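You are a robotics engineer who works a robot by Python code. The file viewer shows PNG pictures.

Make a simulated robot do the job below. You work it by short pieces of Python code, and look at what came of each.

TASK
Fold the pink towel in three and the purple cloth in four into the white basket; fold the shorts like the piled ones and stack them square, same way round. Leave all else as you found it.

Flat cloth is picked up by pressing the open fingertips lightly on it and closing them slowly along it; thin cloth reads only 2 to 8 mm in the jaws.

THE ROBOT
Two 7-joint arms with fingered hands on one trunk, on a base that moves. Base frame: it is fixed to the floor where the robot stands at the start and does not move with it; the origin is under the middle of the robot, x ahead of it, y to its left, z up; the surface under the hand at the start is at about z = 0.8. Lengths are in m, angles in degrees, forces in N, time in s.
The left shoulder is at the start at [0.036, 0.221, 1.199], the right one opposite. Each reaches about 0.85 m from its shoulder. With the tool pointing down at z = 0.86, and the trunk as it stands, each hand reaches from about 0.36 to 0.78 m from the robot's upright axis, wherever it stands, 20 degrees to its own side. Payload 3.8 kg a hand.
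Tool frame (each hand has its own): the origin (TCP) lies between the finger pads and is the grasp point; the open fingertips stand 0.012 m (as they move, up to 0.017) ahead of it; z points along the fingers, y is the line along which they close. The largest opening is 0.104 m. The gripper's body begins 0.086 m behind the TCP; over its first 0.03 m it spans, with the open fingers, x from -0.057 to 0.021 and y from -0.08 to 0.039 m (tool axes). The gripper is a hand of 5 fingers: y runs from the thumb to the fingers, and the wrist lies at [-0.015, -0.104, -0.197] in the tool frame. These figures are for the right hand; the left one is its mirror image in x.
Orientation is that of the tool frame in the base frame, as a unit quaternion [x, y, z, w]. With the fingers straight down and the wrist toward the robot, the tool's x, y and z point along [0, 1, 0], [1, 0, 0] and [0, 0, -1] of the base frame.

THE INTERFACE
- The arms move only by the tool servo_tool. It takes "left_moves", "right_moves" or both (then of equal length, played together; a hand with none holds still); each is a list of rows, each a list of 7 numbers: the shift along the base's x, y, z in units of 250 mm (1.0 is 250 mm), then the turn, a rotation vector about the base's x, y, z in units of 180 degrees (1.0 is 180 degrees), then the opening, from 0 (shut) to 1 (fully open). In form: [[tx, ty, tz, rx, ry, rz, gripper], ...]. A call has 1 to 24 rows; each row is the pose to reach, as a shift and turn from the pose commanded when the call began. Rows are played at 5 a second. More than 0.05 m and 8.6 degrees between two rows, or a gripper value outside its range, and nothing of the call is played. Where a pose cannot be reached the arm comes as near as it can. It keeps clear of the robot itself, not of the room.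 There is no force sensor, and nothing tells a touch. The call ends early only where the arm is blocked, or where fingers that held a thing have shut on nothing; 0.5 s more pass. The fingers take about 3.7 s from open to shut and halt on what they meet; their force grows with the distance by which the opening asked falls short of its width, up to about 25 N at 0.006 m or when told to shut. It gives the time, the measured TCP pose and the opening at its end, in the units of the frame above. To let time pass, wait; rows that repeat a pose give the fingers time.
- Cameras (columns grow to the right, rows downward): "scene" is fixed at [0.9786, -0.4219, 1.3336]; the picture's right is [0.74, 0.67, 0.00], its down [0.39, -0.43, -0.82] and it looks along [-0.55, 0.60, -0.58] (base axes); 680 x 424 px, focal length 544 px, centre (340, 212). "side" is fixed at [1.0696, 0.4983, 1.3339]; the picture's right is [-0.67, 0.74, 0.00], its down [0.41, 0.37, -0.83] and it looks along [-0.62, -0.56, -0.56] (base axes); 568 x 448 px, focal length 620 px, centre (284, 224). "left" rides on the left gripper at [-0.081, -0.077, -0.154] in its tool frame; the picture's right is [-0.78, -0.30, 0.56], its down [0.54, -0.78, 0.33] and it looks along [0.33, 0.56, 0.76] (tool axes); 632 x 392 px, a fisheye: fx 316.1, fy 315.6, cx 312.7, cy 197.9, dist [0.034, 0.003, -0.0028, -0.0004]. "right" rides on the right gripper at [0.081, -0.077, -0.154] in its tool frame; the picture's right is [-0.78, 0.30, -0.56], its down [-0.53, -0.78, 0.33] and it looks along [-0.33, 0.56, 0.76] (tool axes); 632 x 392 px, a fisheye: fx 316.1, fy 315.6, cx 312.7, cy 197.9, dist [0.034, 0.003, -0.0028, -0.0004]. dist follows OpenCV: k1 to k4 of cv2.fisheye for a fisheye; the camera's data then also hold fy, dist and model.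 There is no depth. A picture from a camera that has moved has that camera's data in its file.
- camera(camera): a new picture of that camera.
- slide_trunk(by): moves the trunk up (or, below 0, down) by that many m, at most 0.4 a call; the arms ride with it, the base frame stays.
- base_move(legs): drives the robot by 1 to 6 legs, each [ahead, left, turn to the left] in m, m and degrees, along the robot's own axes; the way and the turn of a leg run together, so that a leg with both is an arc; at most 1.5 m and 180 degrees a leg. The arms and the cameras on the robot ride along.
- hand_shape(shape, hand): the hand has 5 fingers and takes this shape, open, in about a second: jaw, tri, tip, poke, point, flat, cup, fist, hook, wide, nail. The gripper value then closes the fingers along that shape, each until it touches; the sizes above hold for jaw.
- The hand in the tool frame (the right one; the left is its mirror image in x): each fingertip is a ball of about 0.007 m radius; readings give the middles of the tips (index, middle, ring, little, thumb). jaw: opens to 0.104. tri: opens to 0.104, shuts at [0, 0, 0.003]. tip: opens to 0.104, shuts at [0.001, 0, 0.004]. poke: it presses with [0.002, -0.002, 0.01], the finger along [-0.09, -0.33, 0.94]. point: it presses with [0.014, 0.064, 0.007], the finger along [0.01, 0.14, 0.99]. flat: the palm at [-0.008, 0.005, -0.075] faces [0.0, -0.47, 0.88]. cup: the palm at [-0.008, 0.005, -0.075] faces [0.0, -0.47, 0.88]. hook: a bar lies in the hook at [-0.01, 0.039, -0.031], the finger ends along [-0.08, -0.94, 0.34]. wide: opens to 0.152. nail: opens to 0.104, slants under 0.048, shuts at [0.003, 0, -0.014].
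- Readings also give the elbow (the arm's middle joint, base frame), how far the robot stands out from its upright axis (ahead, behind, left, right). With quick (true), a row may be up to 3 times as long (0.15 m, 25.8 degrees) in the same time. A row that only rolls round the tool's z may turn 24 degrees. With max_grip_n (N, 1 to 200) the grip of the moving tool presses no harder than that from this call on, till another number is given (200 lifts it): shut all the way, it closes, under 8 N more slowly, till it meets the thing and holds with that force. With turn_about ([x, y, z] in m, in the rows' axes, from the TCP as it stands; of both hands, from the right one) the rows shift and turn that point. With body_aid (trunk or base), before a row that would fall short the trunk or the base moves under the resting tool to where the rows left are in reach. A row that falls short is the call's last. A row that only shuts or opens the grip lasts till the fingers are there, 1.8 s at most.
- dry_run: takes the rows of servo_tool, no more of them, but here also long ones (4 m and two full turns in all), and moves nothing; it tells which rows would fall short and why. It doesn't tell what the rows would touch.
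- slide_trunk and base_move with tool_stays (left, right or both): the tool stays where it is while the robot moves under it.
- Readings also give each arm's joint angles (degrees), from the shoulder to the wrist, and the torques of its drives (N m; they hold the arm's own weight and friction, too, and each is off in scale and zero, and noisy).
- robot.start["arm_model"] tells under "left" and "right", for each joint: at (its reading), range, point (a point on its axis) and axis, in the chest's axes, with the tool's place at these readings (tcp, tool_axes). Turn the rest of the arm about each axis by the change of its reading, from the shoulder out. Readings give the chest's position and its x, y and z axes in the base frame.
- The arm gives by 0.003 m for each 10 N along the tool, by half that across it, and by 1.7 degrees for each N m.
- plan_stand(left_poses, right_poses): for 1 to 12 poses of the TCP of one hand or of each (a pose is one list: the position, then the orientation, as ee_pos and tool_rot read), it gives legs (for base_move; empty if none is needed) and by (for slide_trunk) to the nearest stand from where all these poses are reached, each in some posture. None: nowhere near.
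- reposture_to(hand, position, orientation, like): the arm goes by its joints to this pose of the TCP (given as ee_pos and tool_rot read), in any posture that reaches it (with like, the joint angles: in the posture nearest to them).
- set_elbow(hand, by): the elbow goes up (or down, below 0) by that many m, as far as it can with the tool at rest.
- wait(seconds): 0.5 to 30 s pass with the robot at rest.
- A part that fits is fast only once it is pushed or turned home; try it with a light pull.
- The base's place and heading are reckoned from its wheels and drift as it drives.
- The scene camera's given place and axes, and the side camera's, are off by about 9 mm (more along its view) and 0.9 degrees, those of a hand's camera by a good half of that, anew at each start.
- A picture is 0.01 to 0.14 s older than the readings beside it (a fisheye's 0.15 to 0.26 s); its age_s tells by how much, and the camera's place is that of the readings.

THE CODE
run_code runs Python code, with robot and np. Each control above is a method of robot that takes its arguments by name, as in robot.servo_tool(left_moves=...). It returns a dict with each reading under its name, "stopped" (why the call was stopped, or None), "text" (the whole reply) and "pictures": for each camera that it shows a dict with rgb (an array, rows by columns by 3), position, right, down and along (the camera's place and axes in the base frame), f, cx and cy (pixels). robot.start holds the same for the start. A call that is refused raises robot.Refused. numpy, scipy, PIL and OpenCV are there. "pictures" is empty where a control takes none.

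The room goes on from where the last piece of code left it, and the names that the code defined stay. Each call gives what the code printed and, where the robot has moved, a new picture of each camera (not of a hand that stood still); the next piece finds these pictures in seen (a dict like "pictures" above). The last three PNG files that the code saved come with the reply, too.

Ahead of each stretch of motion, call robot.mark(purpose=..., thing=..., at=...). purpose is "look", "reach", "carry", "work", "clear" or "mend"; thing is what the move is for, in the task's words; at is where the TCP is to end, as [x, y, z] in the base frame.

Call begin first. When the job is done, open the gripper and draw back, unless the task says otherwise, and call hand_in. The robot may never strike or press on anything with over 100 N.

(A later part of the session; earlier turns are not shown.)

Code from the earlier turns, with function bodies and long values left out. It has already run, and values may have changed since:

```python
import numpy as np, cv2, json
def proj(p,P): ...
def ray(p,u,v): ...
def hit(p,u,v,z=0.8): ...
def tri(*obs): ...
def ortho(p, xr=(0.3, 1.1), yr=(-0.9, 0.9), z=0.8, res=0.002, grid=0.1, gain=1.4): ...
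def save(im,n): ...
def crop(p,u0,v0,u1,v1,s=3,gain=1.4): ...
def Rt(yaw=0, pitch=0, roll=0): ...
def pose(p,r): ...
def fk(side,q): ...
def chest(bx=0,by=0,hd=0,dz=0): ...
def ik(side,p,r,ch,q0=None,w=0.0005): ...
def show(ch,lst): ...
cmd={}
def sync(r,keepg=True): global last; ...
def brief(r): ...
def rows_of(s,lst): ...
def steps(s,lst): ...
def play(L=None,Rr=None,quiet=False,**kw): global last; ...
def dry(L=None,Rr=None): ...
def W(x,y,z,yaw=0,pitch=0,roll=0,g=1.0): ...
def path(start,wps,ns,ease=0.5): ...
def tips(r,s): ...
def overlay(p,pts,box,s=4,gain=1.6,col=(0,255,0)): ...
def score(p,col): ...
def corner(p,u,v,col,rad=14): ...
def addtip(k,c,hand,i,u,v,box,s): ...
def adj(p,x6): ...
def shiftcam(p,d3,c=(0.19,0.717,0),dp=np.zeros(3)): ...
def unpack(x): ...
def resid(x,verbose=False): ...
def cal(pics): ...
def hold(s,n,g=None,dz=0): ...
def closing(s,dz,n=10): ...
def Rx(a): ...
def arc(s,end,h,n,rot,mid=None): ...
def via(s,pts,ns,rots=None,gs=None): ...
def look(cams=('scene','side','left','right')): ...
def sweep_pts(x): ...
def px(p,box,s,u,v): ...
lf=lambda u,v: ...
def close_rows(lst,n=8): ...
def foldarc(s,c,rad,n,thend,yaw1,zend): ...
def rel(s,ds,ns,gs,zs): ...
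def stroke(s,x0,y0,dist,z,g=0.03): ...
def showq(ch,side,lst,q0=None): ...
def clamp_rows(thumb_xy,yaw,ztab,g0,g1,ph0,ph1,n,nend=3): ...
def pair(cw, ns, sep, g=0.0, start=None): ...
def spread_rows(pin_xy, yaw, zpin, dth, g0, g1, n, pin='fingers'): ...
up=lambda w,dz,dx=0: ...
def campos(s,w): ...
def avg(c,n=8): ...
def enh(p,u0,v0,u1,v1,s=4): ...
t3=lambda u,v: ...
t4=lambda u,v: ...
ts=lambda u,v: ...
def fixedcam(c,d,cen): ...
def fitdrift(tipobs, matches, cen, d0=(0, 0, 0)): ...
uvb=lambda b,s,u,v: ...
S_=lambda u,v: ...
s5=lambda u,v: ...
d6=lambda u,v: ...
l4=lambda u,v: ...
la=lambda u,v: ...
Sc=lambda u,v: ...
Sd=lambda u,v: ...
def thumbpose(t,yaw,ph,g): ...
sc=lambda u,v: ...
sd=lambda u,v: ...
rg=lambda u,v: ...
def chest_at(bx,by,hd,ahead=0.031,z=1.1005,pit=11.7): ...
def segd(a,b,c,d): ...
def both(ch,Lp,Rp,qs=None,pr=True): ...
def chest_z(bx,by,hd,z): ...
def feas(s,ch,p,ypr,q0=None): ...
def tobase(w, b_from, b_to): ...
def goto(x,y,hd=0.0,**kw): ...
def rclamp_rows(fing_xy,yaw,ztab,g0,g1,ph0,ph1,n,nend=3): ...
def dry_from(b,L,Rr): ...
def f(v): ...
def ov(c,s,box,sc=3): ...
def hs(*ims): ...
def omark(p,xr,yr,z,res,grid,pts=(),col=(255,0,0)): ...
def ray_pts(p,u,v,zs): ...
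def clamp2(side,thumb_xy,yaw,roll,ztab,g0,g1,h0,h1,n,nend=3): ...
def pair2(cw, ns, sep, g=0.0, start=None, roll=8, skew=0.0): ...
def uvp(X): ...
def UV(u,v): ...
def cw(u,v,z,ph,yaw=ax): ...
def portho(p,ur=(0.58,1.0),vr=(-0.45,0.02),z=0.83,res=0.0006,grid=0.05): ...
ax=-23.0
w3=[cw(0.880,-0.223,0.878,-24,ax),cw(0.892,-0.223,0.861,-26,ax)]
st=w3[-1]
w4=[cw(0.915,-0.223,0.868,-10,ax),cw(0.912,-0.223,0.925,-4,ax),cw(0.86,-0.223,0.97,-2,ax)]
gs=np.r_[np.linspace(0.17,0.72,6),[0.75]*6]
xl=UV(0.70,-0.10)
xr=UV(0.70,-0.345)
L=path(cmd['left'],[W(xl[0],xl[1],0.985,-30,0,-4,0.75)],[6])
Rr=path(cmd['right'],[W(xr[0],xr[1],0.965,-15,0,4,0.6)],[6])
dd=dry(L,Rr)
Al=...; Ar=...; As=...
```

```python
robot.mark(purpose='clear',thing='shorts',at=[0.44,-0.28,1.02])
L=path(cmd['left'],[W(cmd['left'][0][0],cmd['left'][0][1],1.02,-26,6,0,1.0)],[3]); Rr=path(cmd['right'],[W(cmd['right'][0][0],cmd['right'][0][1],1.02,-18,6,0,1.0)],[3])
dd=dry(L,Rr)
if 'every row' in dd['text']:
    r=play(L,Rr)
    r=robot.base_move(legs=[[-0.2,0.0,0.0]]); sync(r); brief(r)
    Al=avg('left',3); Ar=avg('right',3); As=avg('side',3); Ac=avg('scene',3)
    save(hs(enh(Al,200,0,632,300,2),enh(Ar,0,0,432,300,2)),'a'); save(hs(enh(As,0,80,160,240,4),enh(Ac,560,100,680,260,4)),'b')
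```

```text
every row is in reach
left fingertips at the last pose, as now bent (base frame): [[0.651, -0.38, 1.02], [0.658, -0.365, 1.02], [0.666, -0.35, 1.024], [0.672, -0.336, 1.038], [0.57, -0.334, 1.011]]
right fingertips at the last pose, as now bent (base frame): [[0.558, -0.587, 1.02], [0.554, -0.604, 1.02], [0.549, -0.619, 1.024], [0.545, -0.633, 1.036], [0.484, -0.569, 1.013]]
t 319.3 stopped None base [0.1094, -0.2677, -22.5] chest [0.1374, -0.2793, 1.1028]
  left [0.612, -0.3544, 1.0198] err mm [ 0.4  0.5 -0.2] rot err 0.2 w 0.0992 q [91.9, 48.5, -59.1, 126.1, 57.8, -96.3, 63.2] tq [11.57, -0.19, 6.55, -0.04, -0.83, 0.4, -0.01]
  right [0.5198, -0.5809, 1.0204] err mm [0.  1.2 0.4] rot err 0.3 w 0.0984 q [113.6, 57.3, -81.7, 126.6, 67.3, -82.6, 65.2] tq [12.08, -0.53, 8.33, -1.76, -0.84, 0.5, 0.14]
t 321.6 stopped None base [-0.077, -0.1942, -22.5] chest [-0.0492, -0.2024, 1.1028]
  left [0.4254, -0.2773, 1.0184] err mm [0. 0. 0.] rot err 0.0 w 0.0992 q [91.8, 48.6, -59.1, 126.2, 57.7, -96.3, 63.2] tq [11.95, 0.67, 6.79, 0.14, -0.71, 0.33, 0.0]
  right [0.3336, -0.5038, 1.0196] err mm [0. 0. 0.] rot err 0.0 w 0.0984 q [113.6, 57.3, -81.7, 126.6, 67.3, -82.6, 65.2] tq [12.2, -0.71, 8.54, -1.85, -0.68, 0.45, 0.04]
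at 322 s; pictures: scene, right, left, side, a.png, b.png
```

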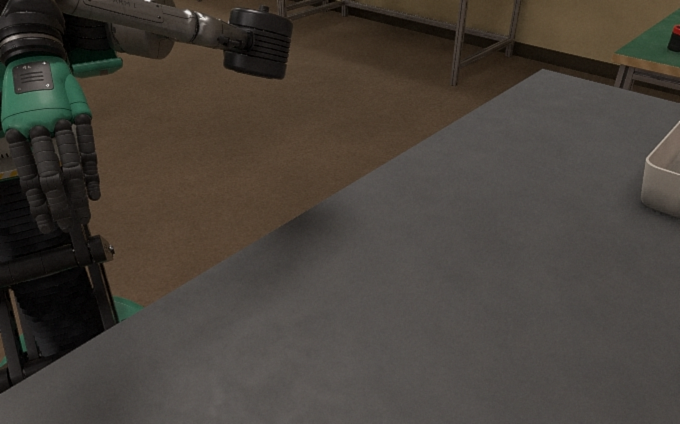

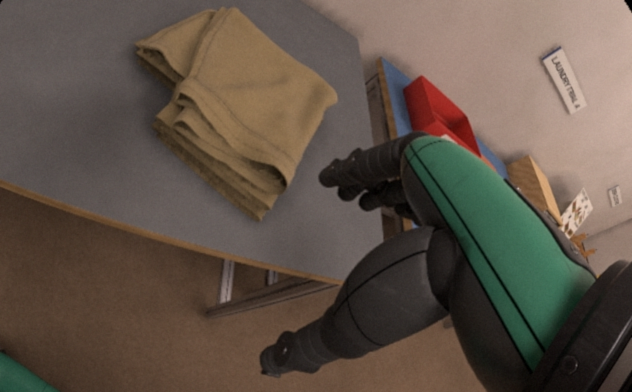

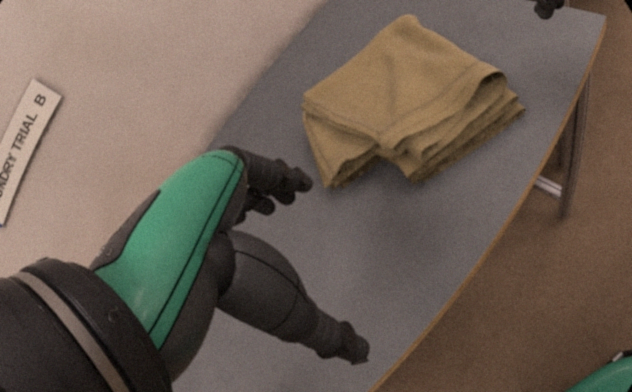

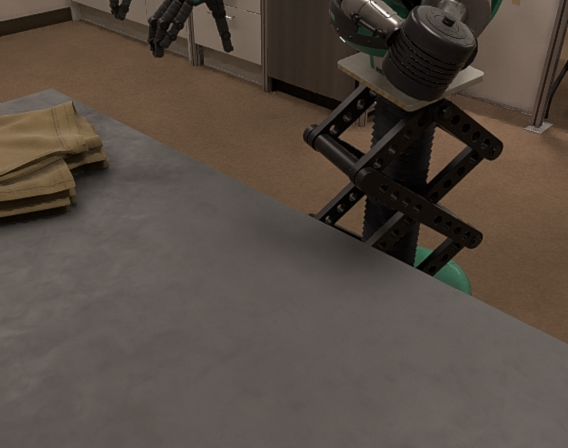

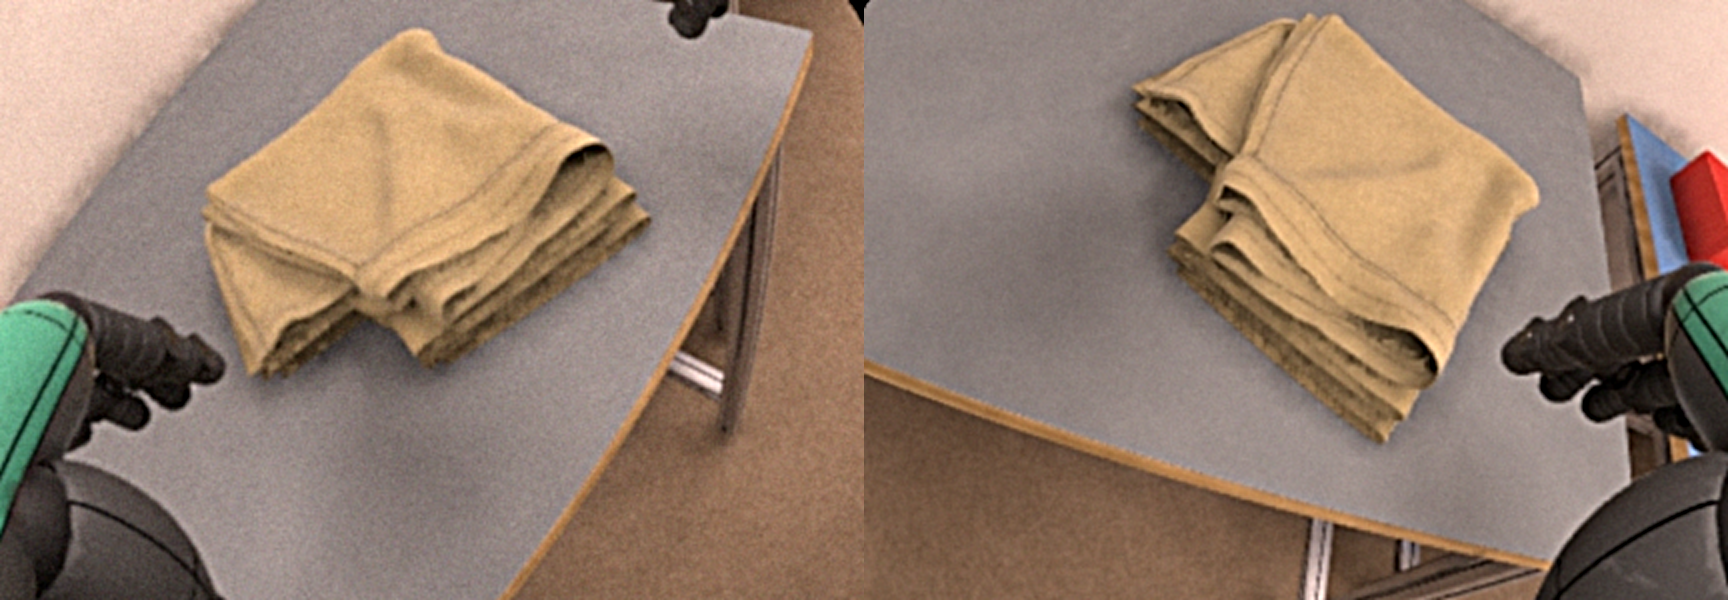

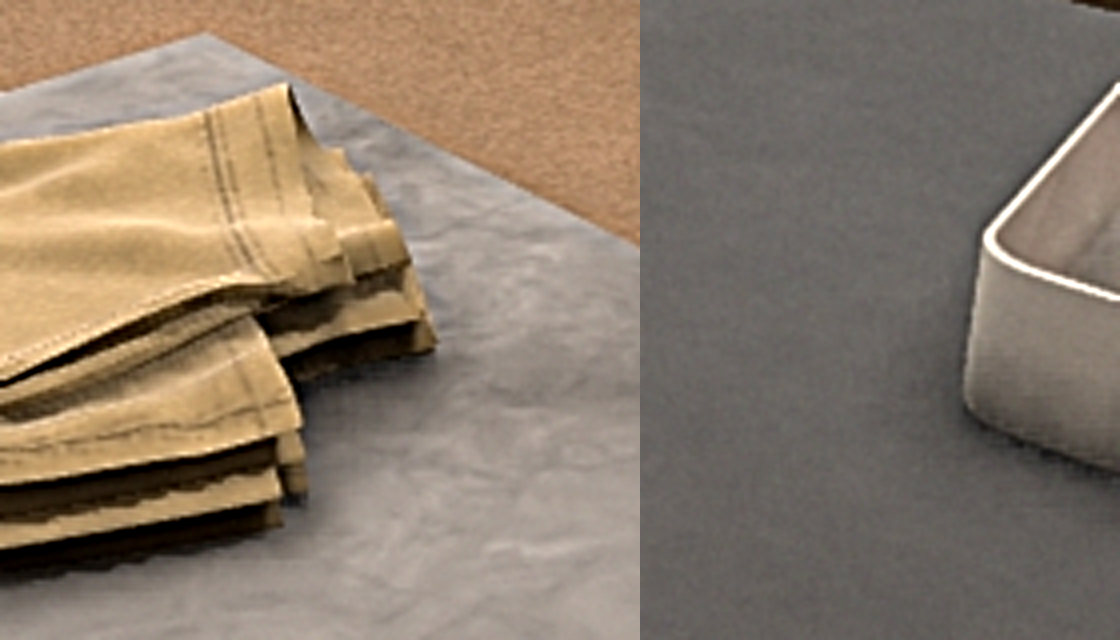

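```python
p0=robot.start['pictures']
save(np.vstack([hs(enh(p0['scene'],560,0,680,230,2.5),enh(Ac,560,0,680,230,2.5),enh(p0['side'],0,60,120,290,2.5),enh(As,0,60,120,290,2.5))]),'a')
```

```text
at 322 s; pictures: a.png
```

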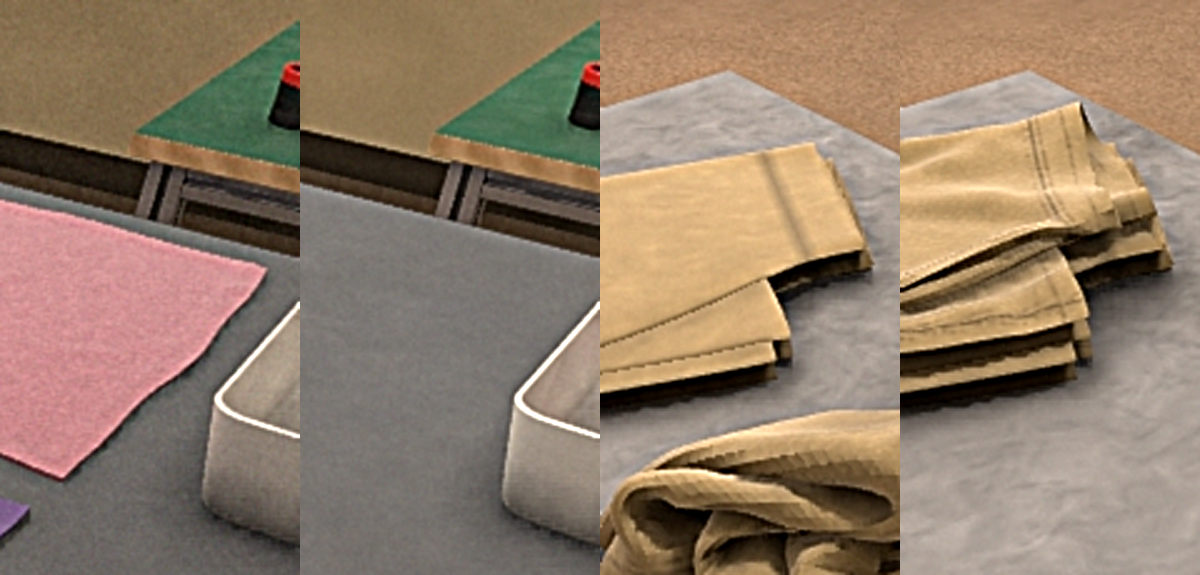

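Request:
hand_in()

```text
Handed in.
```

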